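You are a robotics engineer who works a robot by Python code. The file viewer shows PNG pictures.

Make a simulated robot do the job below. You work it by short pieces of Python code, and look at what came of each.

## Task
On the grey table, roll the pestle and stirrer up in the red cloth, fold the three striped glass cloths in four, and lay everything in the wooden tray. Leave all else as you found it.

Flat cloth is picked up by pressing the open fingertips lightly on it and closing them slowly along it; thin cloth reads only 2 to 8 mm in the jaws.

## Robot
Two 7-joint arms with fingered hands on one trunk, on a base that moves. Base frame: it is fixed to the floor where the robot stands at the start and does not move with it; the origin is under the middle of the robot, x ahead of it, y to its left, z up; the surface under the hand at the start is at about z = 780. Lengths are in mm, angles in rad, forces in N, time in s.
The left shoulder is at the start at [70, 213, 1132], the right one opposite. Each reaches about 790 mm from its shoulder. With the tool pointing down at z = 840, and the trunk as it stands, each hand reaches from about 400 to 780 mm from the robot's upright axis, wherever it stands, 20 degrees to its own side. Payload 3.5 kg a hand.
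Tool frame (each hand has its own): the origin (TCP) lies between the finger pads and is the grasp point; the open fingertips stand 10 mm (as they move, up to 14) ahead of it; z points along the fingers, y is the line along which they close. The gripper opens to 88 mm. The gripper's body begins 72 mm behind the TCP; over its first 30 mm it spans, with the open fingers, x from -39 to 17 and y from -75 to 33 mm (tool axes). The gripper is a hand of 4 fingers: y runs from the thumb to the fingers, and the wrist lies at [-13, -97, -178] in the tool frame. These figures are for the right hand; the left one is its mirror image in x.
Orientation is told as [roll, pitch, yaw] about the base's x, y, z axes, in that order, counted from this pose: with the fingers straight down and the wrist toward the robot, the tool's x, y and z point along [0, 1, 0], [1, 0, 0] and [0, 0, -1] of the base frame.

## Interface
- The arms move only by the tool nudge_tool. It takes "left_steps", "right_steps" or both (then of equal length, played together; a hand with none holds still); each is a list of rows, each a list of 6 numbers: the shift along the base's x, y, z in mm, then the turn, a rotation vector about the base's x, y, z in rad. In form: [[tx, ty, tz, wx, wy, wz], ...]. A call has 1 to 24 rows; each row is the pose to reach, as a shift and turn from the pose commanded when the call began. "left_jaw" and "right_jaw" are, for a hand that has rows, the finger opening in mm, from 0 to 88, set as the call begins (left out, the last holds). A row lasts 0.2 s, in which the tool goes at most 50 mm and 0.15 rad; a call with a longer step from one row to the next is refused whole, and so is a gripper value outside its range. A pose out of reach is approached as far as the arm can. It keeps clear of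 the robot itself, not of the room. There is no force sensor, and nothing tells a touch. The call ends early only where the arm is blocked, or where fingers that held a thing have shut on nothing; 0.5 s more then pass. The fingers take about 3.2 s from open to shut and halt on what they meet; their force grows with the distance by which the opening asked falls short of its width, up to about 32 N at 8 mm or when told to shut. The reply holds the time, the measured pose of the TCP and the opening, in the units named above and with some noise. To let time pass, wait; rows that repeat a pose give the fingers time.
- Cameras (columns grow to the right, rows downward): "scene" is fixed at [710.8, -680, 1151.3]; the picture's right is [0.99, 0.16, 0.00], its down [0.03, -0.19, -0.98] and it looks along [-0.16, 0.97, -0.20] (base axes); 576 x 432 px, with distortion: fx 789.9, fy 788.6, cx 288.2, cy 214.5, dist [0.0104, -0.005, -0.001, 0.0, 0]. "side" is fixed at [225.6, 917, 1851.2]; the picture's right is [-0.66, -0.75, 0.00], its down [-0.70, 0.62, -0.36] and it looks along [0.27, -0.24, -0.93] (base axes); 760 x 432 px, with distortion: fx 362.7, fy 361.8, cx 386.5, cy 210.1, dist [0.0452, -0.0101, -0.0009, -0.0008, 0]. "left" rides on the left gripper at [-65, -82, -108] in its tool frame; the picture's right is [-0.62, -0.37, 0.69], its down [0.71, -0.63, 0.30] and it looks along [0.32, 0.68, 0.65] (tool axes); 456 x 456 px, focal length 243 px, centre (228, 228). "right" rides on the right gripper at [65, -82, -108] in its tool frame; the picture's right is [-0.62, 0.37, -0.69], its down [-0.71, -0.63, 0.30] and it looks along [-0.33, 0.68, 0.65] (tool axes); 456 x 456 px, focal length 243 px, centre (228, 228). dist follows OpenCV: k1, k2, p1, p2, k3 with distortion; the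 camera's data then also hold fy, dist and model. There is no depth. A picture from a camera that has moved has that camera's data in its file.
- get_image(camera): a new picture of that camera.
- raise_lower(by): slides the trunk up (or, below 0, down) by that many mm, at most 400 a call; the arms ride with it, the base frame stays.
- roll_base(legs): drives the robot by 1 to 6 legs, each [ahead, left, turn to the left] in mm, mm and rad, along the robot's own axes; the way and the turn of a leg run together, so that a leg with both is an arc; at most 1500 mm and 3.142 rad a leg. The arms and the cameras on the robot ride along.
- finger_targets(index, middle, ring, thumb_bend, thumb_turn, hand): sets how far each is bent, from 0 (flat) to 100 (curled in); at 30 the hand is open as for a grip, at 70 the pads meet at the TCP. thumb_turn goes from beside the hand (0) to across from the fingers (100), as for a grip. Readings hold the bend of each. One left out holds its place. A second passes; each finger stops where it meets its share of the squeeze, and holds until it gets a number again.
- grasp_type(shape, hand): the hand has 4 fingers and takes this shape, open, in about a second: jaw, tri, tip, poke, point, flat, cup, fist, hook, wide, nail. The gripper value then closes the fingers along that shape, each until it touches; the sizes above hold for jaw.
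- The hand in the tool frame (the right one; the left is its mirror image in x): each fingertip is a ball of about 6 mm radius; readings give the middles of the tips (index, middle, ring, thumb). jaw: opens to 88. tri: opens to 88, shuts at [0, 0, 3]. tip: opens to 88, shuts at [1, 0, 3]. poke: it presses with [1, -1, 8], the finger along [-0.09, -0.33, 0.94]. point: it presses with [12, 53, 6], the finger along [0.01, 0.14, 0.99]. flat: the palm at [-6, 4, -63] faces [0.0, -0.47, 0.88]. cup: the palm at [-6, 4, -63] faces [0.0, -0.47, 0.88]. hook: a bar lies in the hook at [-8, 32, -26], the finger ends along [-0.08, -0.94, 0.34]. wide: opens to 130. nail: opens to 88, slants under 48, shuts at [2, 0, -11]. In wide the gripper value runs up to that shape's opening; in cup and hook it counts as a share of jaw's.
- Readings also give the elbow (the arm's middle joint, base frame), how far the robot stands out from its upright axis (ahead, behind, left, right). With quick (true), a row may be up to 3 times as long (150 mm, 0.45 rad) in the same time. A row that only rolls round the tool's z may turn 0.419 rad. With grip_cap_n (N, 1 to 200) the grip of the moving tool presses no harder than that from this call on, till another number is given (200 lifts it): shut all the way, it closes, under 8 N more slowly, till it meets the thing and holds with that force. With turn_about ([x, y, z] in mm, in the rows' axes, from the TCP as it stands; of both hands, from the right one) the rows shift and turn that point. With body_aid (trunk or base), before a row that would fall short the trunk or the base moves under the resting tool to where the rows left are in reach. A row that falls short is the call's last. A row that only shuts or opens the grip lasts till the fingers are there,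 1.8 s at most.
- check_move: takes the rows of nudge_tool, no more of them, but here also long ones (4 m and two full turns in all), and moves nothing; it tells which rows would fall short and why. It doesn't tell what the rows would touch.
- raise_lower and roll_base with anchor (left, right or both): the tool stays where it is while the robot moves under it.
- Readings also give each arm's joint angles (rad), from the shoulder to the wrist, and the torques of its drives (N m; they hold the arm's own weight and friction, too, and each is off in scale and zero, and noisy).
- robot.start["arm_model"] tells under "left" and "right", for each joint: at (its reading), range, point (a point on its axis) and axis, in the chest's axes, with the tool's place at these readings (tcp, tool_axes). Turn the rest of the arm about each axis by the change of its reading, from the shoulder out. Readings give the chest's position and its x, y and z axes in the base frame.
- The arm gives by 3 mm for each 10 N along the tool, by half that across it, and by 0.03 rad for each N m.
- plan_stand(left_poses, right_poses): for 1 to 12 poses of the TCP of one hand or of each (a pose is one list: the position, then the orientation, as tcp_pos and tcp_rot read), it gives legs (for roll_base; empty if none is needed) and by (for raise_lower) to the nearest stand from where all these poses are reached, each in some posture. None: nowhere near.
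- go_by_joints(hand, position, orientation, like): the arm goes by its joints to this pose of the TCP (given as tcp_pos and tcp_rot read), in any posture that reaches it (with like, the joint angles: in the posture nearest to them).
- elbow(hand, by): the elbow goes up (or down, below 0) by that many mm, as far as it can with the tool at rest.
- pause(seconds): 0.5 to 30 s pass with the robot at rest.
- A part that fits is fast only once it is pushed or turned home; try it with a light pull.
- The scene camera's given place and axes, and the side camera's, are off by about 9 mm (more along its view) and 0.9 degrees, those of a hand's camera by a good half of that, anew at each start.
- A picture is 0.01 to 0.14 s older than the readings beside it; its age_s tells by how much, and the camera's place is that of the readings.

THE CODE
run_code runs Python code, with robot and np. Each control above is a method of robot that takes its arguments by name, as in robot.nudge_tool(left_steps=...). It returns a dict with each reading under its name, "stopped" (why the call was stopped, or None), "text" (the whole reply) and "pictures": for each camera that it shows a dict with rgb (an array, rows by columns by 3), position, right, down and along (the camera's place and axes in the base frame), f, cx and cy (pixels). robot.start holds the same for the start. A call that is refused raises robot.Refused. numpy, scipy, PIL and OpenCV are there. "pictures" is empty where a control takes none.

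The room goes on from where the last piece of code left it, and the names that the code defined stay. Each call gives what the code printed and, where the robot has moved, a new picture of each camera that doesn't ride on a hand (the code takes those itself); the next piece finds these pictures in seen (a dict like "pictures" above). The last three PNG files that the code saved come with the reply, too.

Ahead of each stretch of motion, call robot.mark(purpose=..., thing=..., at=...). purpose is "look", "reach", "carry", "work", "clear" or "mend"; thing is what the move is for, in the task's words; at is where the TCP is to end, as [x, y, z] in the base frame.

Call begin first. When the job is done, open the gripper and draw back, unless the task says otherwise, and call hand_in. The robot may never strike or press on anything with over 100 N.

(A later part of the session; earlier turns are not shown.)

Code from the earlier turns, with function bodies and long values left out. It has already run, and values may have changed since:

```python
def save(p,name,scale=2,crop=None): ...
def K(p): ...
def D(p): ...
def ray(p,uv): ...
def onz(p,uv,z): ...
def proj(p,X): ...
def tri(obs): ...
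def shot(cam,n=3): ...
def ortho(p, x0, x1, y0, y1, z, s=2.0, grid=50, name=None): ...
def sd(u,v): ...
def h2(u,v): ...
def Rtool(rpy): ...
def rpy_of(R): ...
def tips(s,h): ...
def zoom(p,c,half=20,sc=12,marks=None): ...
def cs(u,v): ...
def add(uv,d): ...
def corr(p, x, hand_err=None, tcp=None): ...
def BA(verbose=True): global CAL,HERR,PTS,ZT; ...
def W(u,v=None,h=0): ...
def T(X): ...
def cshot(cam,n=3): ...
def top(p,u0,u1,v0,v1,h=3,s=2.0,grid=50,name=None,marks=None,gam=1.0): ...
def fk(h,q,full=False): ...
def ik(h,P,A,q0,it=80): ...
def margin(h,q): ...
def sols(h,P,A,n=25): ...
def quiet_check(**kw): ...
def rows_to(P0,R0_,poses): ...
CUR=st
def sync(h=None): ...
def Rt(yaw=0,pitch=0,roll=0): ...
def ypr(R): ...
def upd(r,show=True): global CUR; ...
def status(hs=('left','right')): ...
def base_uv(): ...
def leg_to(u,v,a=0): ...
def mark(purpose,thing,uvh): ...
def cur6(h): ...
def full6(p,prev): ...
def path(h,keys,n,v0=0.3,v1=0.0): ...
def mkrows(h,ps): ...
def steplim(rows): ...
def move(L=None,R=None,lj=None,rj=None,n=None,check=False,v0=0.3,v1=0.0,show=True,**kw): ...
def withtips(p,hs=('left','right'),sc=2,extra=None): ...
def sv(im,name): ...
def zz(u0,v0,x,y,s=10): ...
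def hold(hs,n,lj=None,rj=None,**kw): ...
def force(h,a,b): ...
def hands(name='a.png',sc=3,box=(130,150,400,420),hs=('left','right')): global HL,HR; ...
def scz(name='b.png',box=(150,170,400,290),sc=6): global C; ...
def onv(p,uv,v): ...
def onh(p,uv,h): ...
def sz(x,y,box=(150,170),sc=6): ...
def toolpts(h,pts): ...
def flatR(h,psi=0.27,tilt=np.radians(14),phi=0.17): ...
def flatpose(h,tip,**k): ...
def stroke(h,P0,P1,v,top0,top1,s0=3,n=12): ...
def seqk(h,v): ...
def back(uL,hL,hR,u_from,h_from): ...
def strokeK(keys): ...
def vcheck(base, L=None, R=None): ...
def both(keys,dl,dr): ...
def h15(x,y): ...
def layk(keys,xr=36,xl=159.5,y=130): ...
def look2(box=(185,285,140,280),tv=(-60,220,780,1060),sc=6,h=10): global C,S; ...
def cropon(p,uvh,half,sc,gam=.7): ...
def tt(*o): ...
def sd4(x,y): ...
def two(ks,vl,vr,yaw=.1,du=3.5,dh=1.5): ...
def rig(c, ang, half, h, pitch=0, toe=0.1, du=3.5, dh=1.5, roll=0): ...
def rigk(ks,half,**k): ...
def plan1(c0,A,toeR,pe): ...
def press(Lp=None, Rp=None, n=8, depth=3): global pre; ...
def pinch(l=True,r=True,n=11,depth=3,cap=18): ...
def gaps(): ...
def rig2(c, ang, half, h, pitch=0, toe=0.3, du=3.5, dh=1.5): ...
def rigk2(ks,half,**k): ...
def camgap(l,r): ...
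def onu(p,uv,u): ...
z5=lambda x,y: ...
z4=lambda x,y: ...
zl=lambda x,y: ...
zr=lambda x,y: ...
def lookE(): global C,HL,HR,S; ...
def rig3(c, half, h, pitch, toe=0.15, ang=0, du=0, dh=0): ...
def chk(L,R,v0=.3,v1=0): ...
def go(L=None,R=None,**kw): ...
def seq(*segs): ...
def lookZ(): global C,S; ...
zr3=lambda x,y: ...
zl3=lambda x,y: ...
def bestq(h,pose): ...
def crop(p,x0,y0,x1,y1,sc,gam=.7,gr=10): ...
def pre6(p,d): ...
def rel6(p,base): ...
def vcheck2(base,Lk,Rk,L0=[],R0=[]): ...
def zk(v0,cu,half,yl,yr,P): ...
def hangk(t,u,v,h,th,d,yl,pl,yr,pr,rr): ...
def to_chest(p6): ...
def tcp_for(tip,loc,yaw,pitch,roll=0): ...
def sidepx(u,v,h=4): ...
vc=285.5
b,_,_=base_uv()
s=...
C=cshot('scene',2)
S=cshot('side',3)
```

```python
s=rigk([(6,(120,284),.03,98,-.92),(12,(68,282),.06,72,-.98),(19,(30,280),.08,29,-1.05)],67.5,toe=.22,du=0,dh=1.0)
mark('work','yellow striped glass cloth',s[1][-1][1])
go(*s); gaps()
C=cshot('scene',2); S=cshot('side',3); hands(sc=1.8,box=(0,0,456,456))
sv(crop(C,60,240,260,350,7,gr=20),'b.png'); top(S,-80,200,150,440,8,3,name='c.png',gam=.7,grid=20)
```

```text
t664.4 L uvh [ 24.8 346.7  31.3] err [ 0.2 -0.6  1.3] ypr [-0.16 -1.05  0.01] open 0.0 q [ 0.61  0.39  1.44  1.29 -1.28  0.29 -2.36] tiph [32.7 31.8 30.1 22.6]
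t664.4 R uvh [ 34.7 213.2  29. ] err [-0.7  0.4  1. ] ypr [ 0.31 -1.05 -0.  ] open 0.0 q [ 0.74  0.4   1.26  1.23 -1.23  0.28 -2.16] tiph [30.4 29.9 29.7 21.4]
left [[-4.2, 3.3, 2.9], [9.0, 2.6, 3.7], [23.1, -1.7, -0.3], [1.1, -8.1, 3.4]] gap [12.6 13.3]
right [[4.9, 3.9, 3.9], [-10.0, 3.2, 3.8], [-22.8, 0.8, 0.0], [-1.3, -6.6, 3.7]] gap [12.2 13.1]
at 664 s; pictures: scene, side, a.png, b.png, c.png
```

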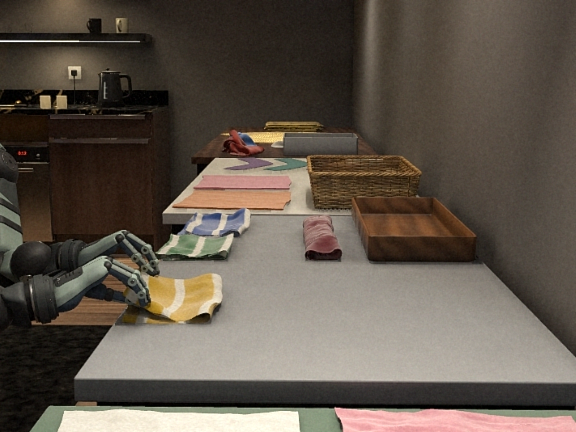

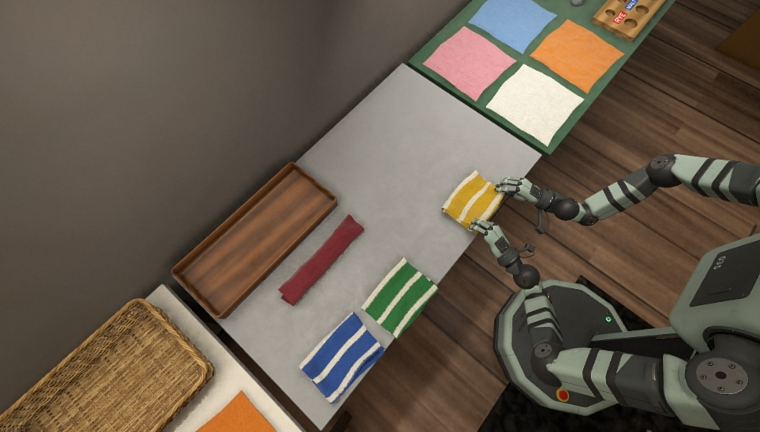

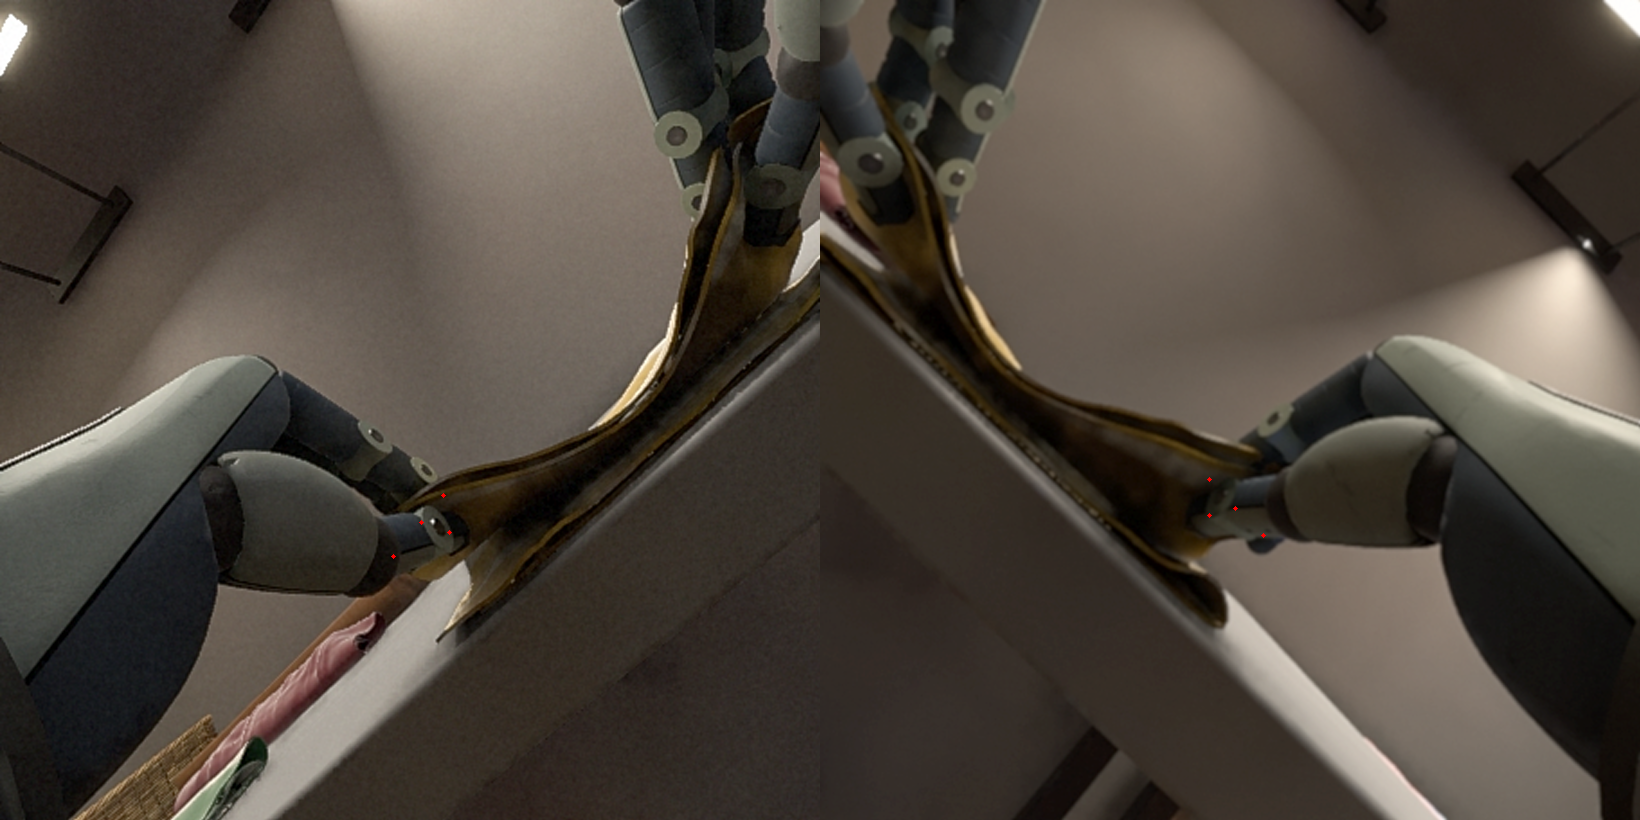

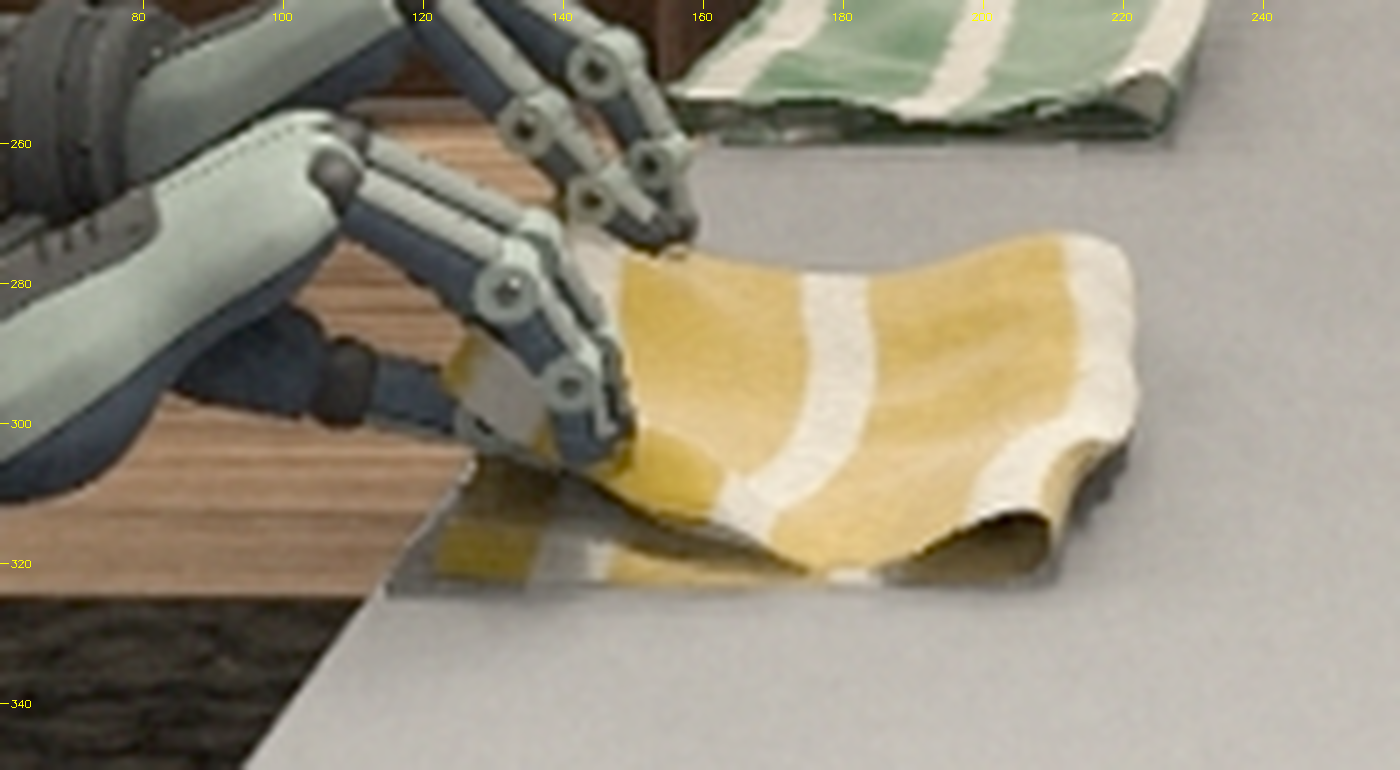

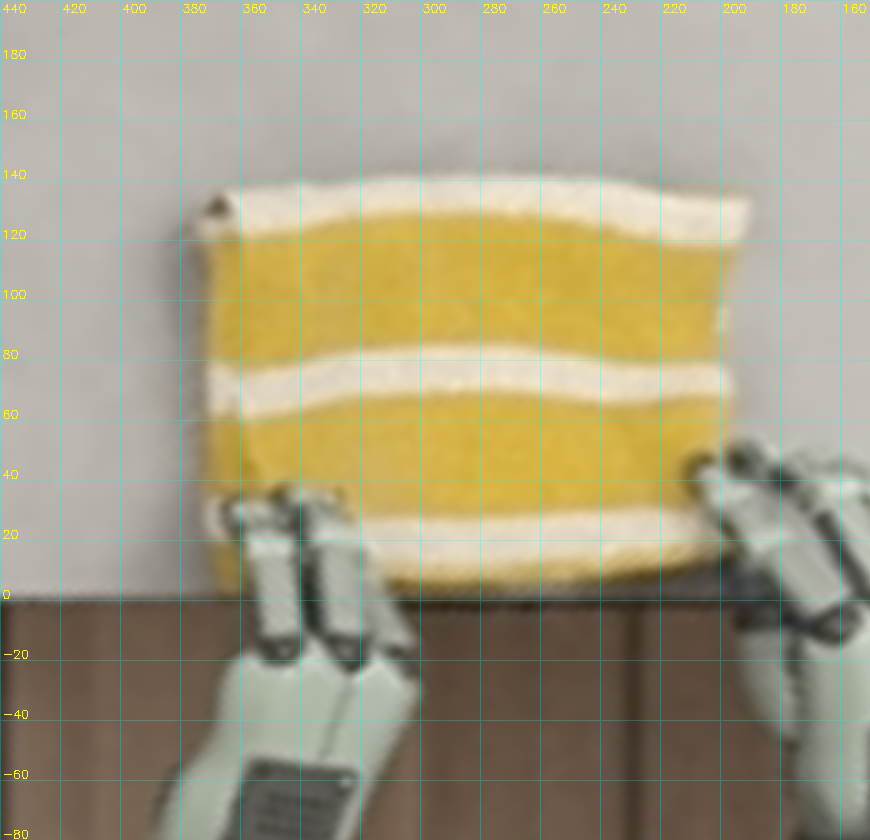

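```python
pre=CUR
go([(6,(19,348,13,-.2,-.92,0))],[(6,(35,213,10.5,.27,-.92,0))])
for h in('left','right'): print(h,force(h,pre,CUR)[0],T(tips(CUR,h))[3].round(1),CUR[h+'_fingertips'][3])
C=cshot('scene',1); sv(crop(C,60,240,260,350,7,gr=20),'b.png')
```

```text
t666.1 L uvh [ 19.1 347.4  16.4] err [ 0.1 -0.6  3.4] ypr [-0.2  -0.93 -0.01] open 0.0 q [ 0.64  0.47  1.42  1.4  -1.16  0.36 -2.32] tiph [17.3 16.2 15.1  7.9]
t666.1 R uvh [ 34.6 213.6  13.3] err [-0.4  0.6  2.8] ypr [ 0.28 -0.92 -0.  ] open 0.0 q [ 0.76  0.43  1.26  1.31 -1.13  0.41 -2.17] tiph [14.1 12.5 12.8  6.2]
left [-2.9  0.9  4.3] [ 17.2 348.9   7.9] [1.1, -8.1, 3.4]
right [-0.7 -0.1  2.7] [ 35.1 212.4   6.2] [-1.3, -5.6, 4.4]
at 666 s; pictures: scene, side, b.png
```

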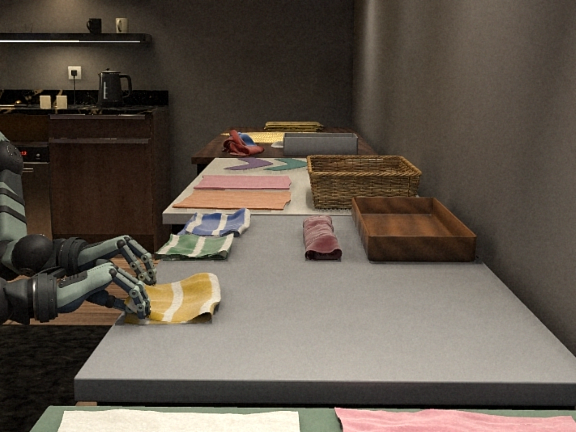

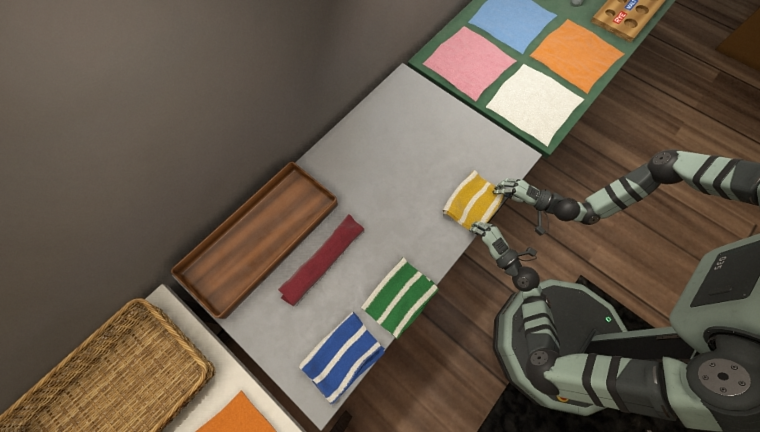

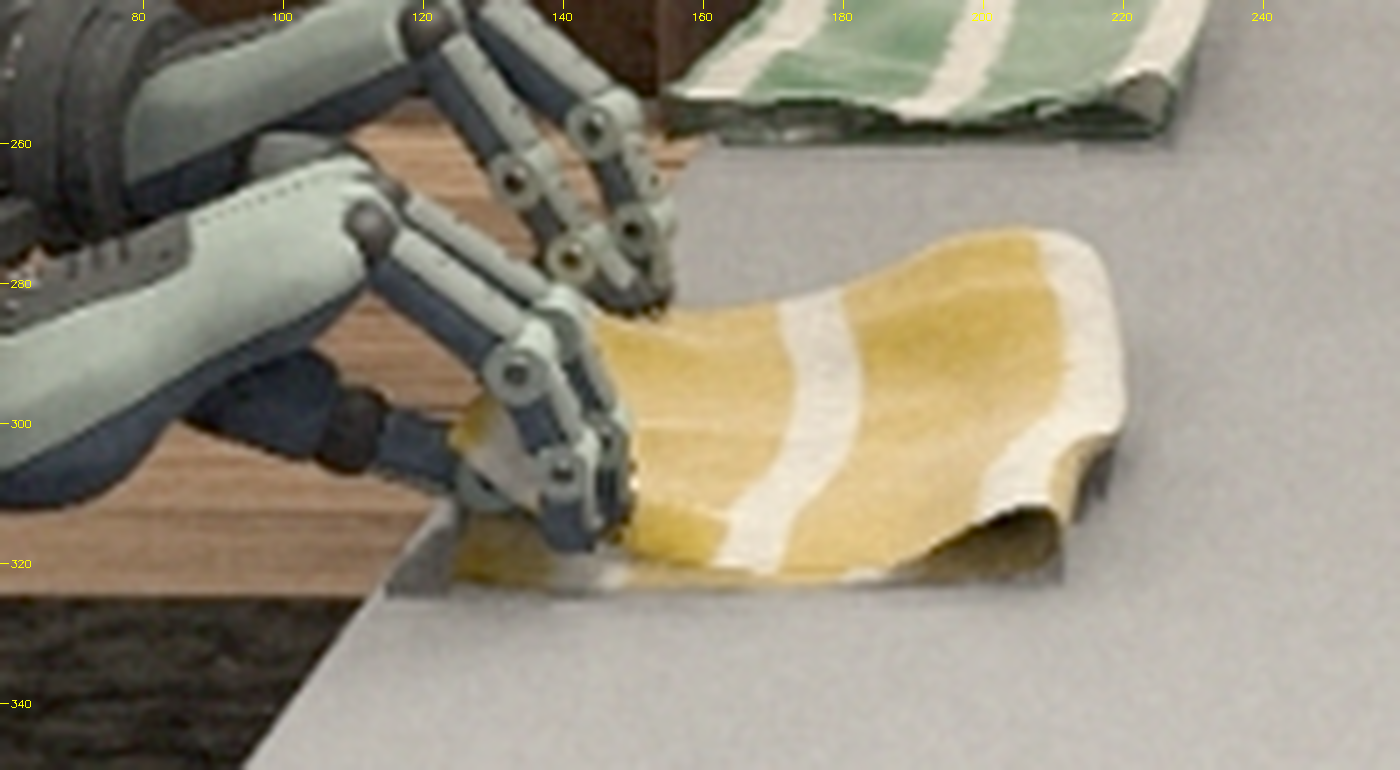

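```python
mark('reach','yellow striped glass cloth',(-3,212,10))
go([(9,(-1,348,12.5,-.24))],[(9,(-3,213,10,.24))])
for h in('left','right'): print(h,force(h,pre,CUR)[0],T(tips(CUR,h))[3].round(1),CUR[h+'_fingertips'][3])
C=cshot('scene',1); S=cshot('side',2); HL=cshot('left',2); HR=cshot('right',1)
sv(crop(C,60,250,220,350,8,gr=20),'b.png'); top(S,-80,200,150,440,8,3,name='c.png',gam=.7,grid=20)
sv(np.hstack([crop(HL,176,100,456,400,2.9,gam=.45,gr=20),crop(HR,0,100,280,400,2.9,gam=.45,gr=20)]),'a.png')
```

```text
t668.7 L uvh [ -0.6 347.5  15.9] err [ 0.4 -0.5  3.4] ypr [-0.24 -0.93 -0.01] open 0.0 q [ 0.63  0.5   1.38  1.46 -1.18  0.34 -2.34] tiph [16.8 15.7 14.6  7.4]
t668.7 R uvh [ -3.3 213.5  12.1] err [-0.3  0.5  2.1] ypr [ 0.24 -0.92  0.  ] open 0.0 q [ 0.7   0.44  1.25  1.42 -1.25  0.42 -2.31] tiph [13.4 11.3 10.2  6.8]
left [-0.3 -0.   4.5] [ -2.4 349.    7.4] [1.1, -8.1, 3.4]
right [3.6 0.2 1.5] [ -2.7 214.1   6.8] [0.4, -3.8, 3.8]
at 669 s; pictures: scene, side, b.png, c.png, a.png
```

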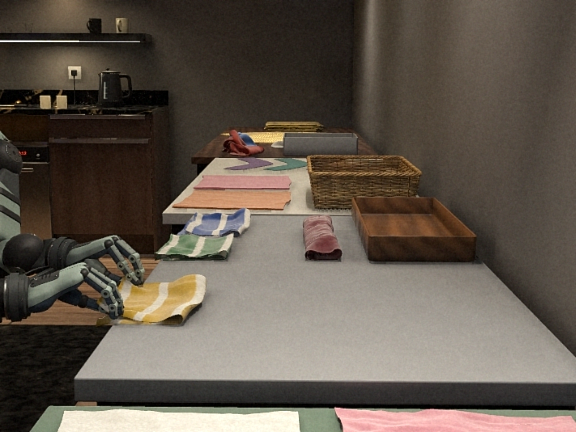

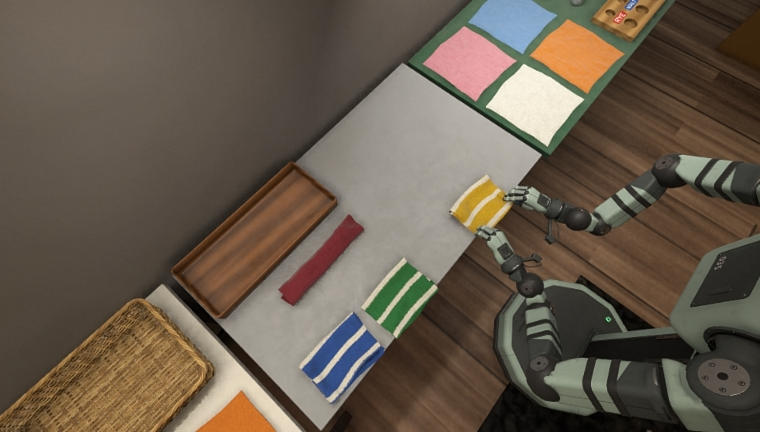

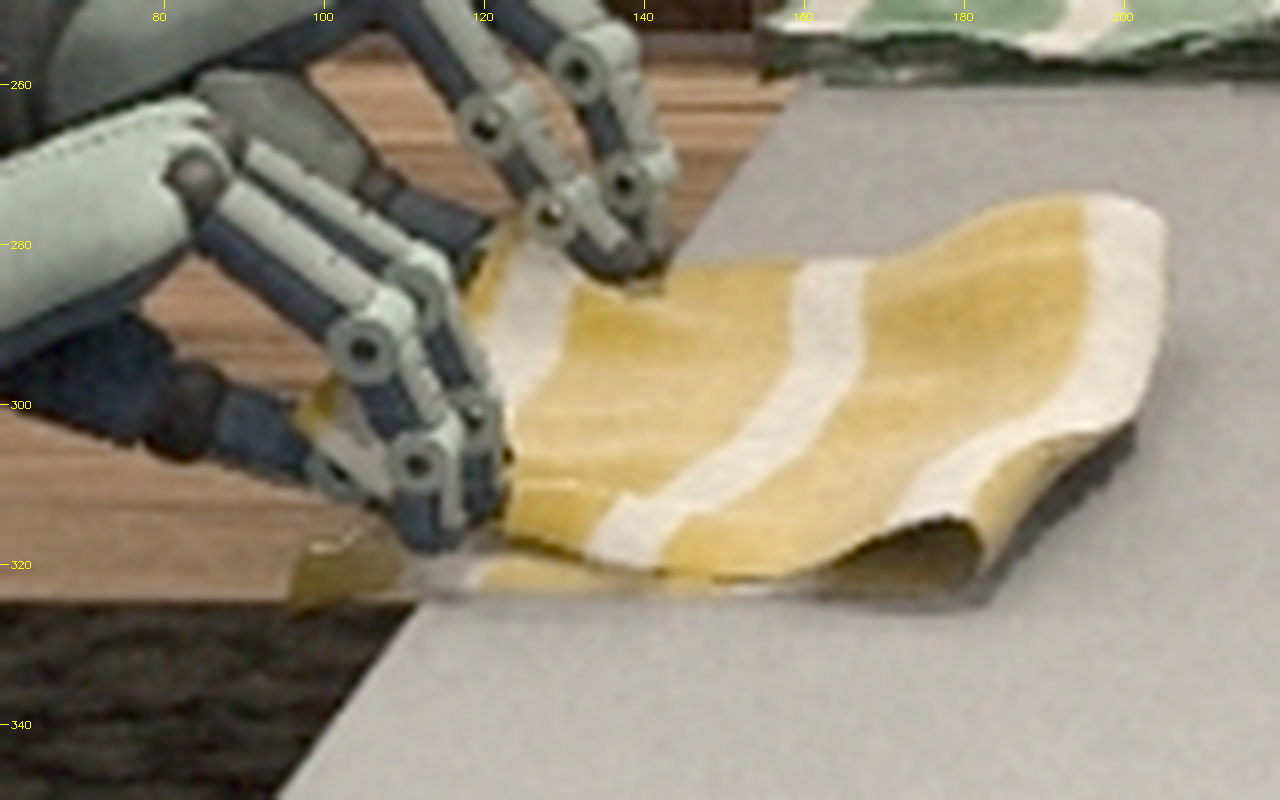

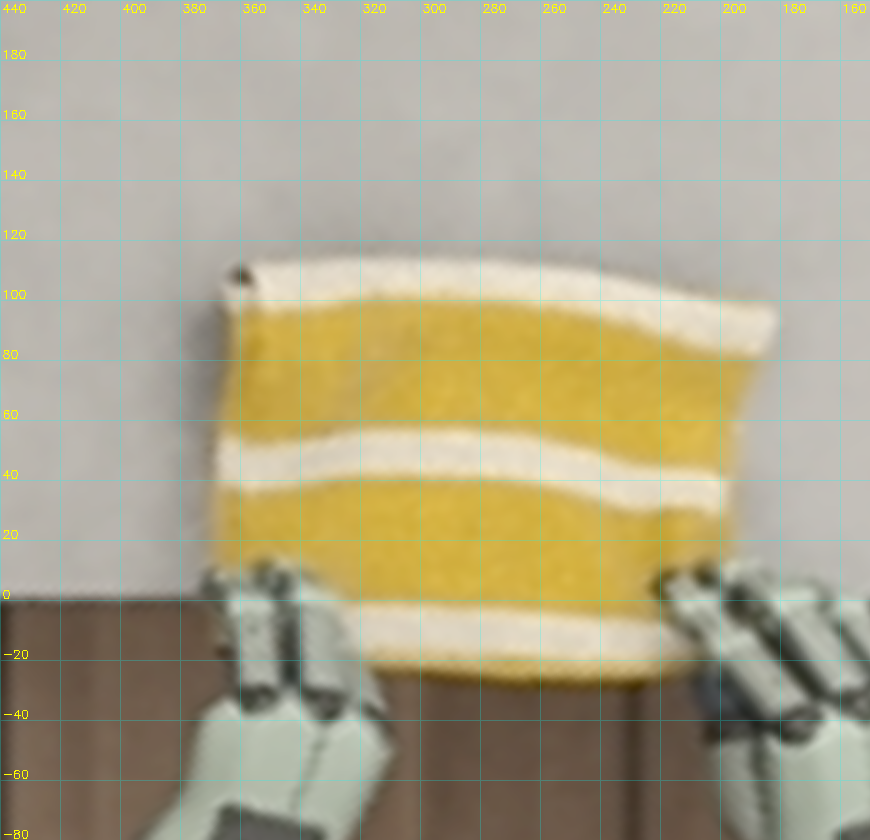

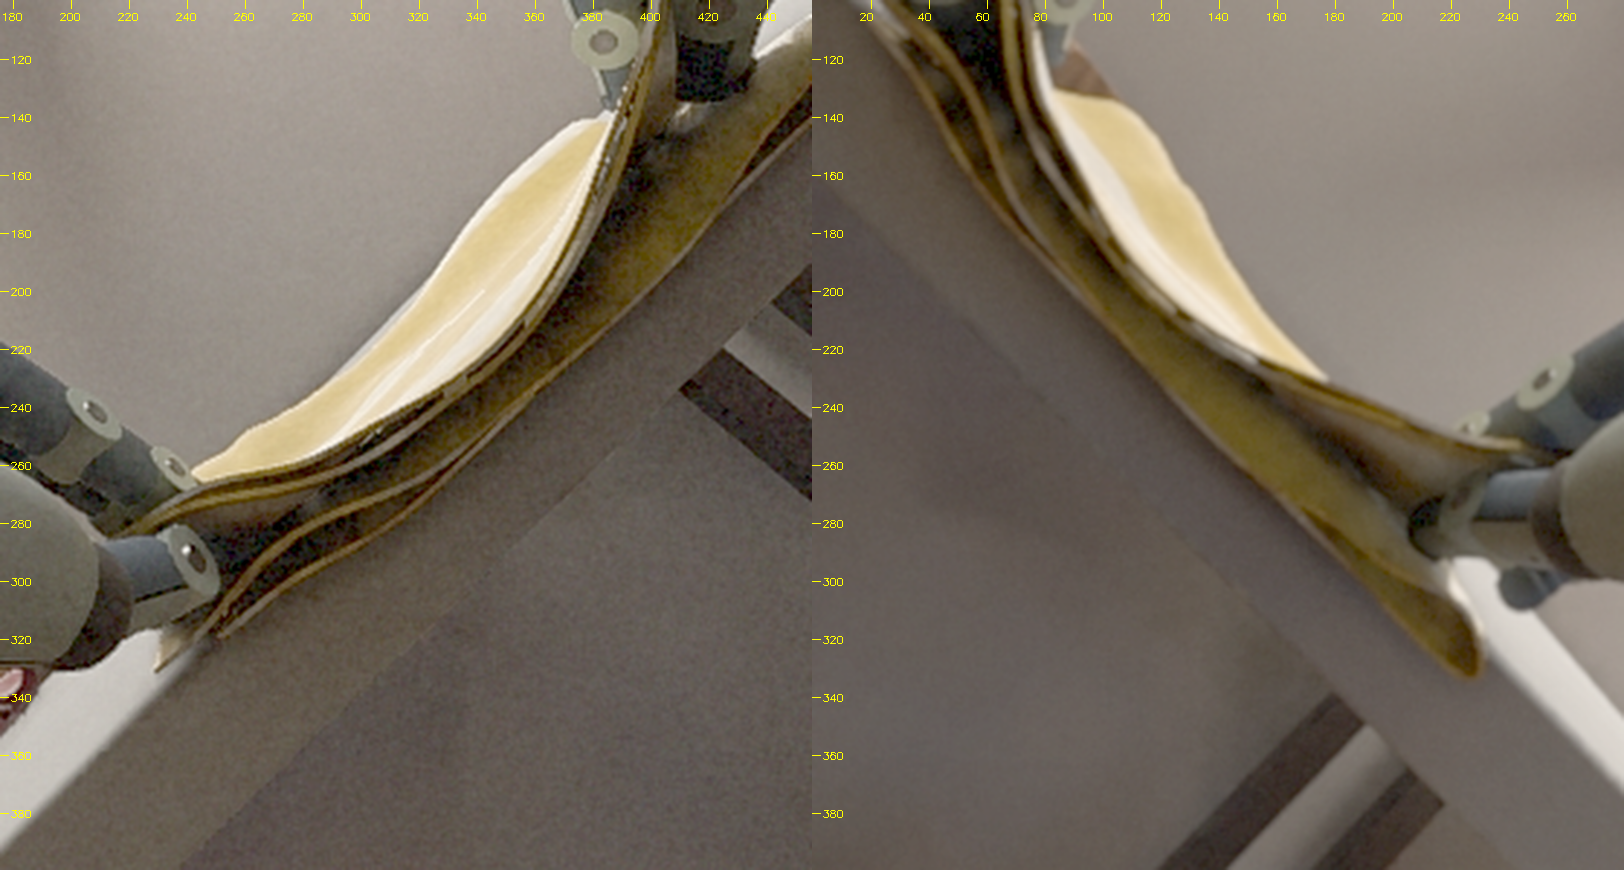

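```python
mark('reach','yellow striped glass cloth',(-6,210,3))
go(None,[(3,(-5,213,17)),(9,(-48,208,19,.26,-1.05,0))],rj=22,v1=.5,show=False)
go(None,[(5,(-52,203,5,.27,-1.25,0))],rj=44,v0=.6)
C=cshot('scene',1); HR=cshot('right',1); HL=cshot('left',2)
sv(crop(C,60,250,220,350,8,gr=20),'b.png')
sv(np.hstack([crop(HL,176,100,456,400,2.9,gam=.45,gr=20),crop(dict(rgb=withtips(HR,['right'],1)),0,100,280,400,2.9,gam=.45,gr=20)]),'a.png')
```

```text
t672.3 R uvh [-53.2 203.8   5.6] err [-1.2  0.8  0.6] ypr [ 0.28 -1.25 -0.01] open 42.3 q [ 0.36  0.32  1.52  1.09 -1.44 -0.16 -2.27] tiph [ 31.9  31.2  32.  -21.2]
at 672 s; pictures: scene, side, b.png, a.png
```

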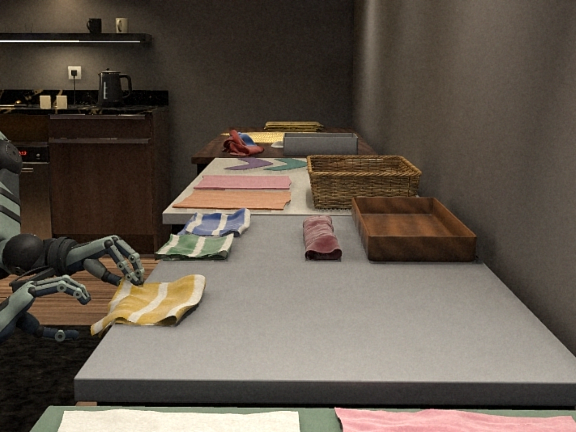

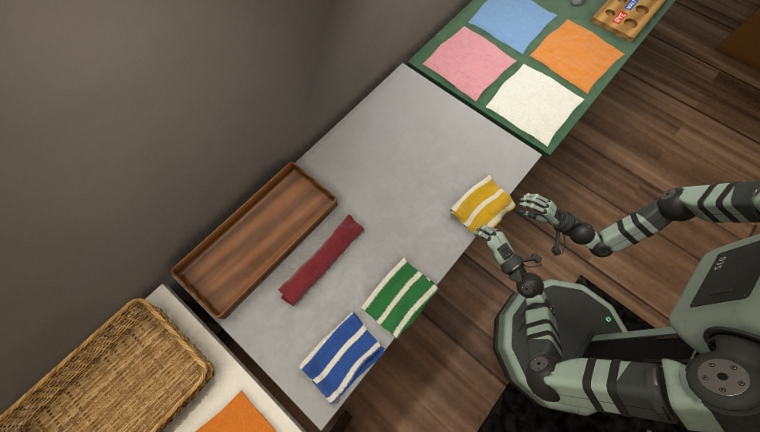

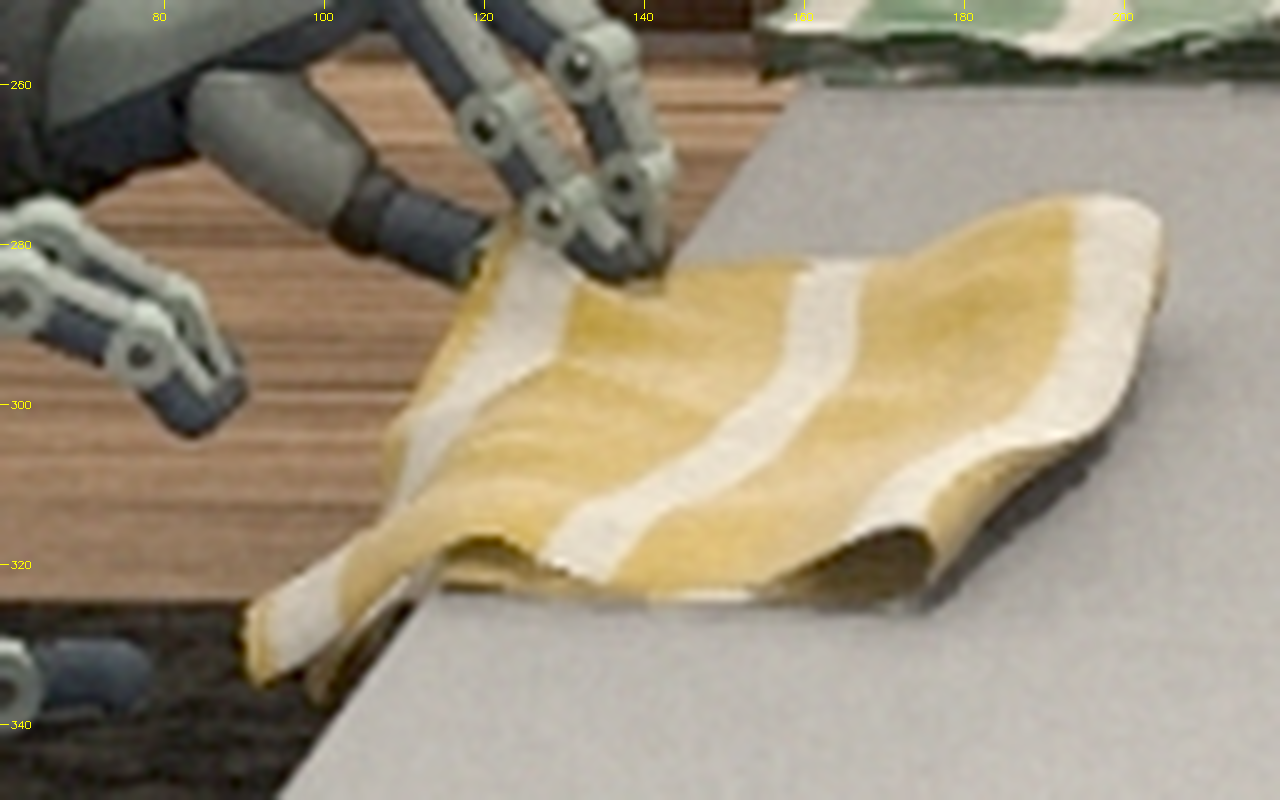

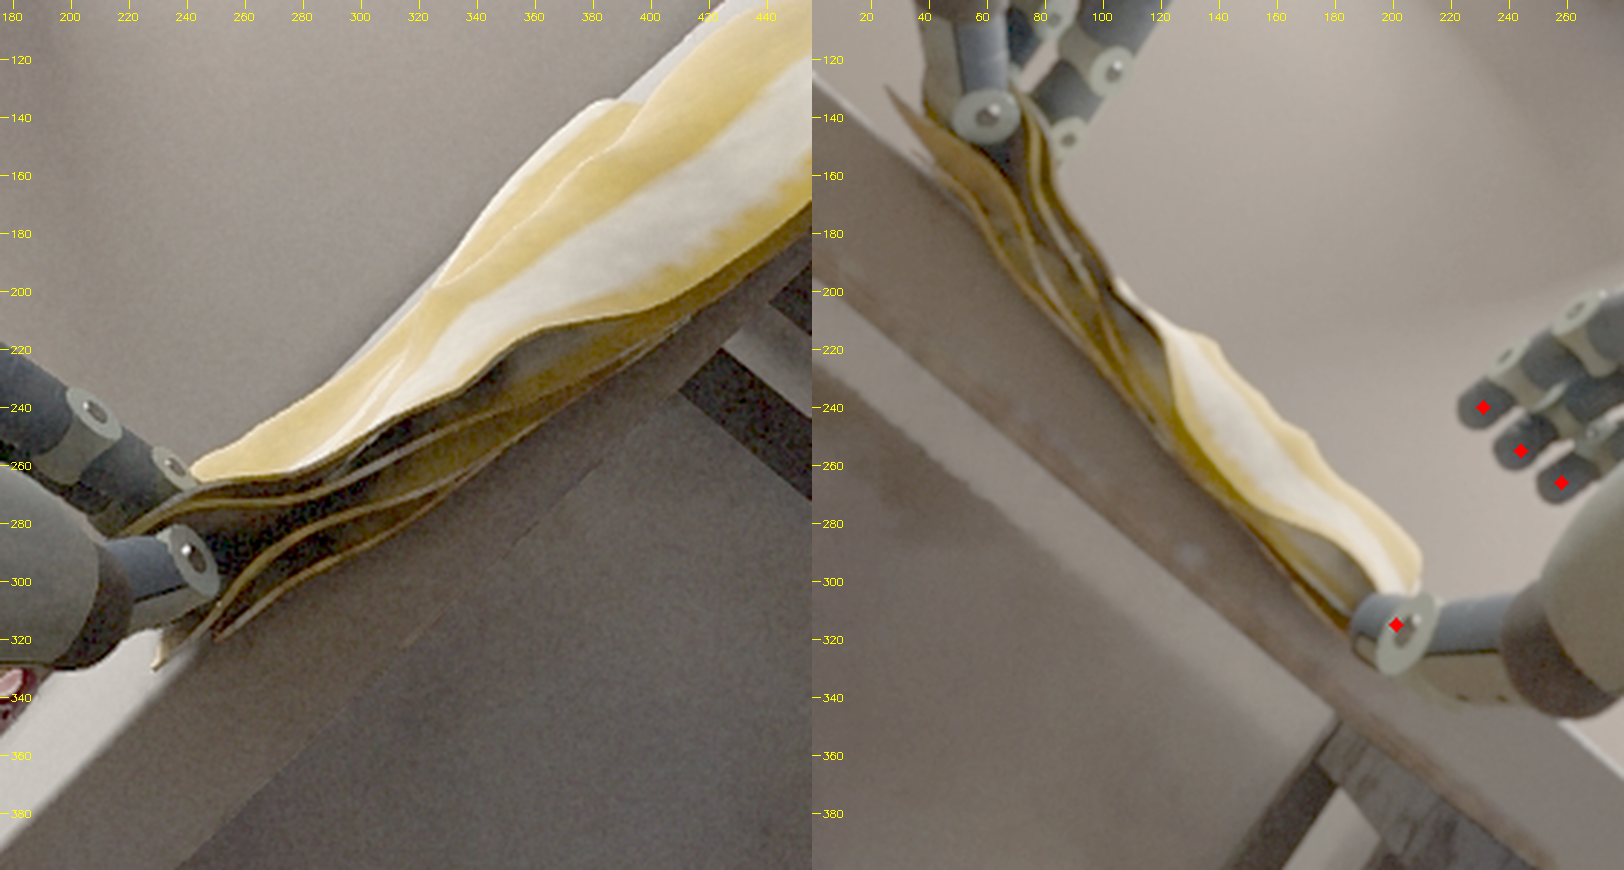

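```python
print(onv(C,(99,338),200),onu(HR,(185,317),-18),onu(HR,(160,292),-18))
go(None,[(4,(-45,206,-3)),(11,(-3.5,213,-3.5))],rj=56); print(T(tips(CUR,'right')).round(1))
C=cshot('scene',1); HR=cshot('right',1)
sv(np.hstack([crop(dict(rgb=withtips(HR,['right'],1)),100,180,300,380,4.5,gam=.5,gr=20),crop(C,60,270,160,370,9,gr=10)]),'a.png')
```

```text
[-21.  200.  -22.5] [-18.  200.3 -23.5] [-18.  224.5 -21.5]
t674.9 R uvh [ -4.8 213.7  -1.9] err [-1.3  0.7  1.6] ypr [ 0.27 -1.25 -0.  ] open 54.3 q [ 0.35  0.19  1.77  0.87 -1.25 -0.32 -2.22] tiph [ 29.4  30.   30.5 -34.6]
[[  7.5 222.3  29.4]
 [ 10.5 207.8  30. ]
 [ 11.5 194.4  30.5]
 [-13.  211.  -34.6]]
at 675 s; pictures: scene, side, a.png
```

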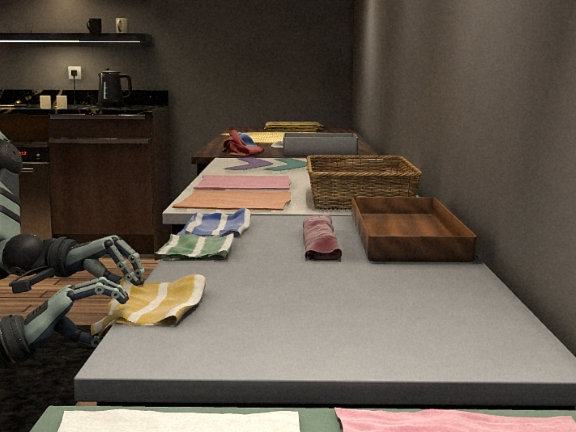

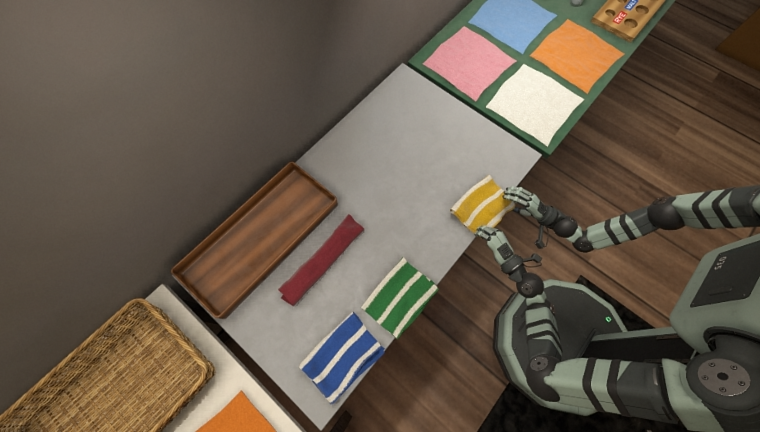

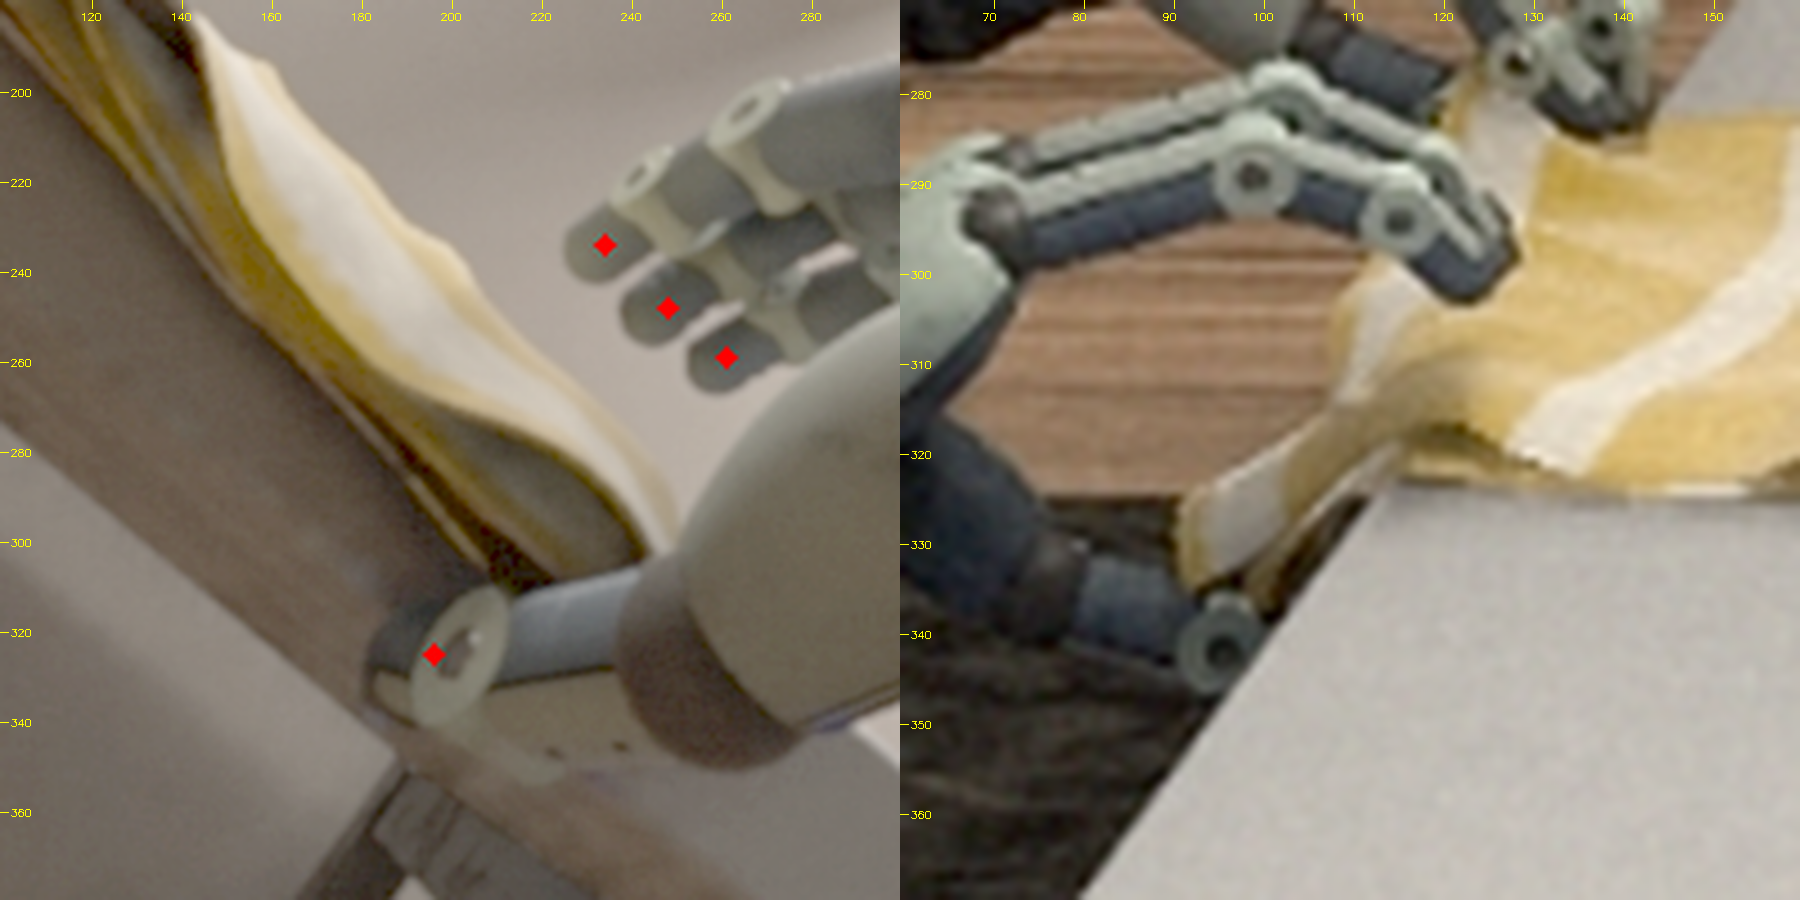

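```python
go(None,[(4,(-6,213,2)),(10,(-12,213,9)),(13,())],rj=0,grip_cap_n=15); gaps()
HR=cshot('right',1); sv(crop(HR,0,100,300,380,3.5,gam=.45,gr=20),'c.png')
f=np.array(CUR['right_fingertips']); assert f[3,1]<-4
mark('reach','yellow striped glass cloth',(-4,335,0))
go([(3,(-3,348,20)),(9,(-50,352,22,-.26,-1.05,0))],[(4,(-13,213,13)),(9,(-19,213,16))],lj=22,v1=.5,show=False)
go([(5,(-60,350,3,-.27,-1.25,0))],[(5,())],lj=48,v0=.6)
C=cshot('scene',1); HR=cshot('right',1); HL=cshot('left',2); S=cshot('side',2)
sv(np.hstack([crop(C,60,250,220,350,6,gr=20),top(S,-80,120,170,420,6,3,gam=.7,grid=20)]),'b.png')
sv(np.hstack([crop(dict(rgb=withtips(HL,['left'],1)),176,100,456,400,2.9,gam=.45,gr=20),crop(HR,0,100,280,400,2.9,gam=.45,gr=20)]),'a.png')
```

```text
t680.3 R uvh [-12.9 213.9  10.2] err [-0.9  0.9  1.2] ypr [ 0.28 -1.25 -0.01] open 0.0 q [ 0.36  0.25  1.72  1.02 -1.26 -0.26 -2.28] tiph [12.3 13.1 10.1 -0.5]
left [[-4.2, 3.3, 2.9], [9.0, 2.6, 3.7], [23.1, -1.7, -0.3], [1.1, -8.1, 3.4]] gap [12.6 13.3]
right [[6.6, 3.5, 3.9], [-10.1, 4.4, 4.2], [-23.7, -0.2, -0.1], [0.6, -9.4, 5.8]] gap [14.4 17.5]
t683.8 L uvh [-60.1 349.7   4.3] err [-0.1 -0.3  1.3] ypr [-0.29 -1.25  0.02] open 46.8 q [ 0.3   0.35  1.62  1.14 -1.38 -0.24 -2.31] tiph [ 30.7  31.1  33.  -26.6]
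t683.8 R uvh [-19.7 213.2  17. ] err [-0.7  0.2  1. ] ypr [ 0.28 -1.25 -0.01] open 0.0 q [ 0.36  0.29  1.69  1.09 -1.28 -0.23 -2.32] tiph [19.1 19.9 16.9  6.3]
at 684 s; pictures: scene, side, c.png, b.png, a.png
```

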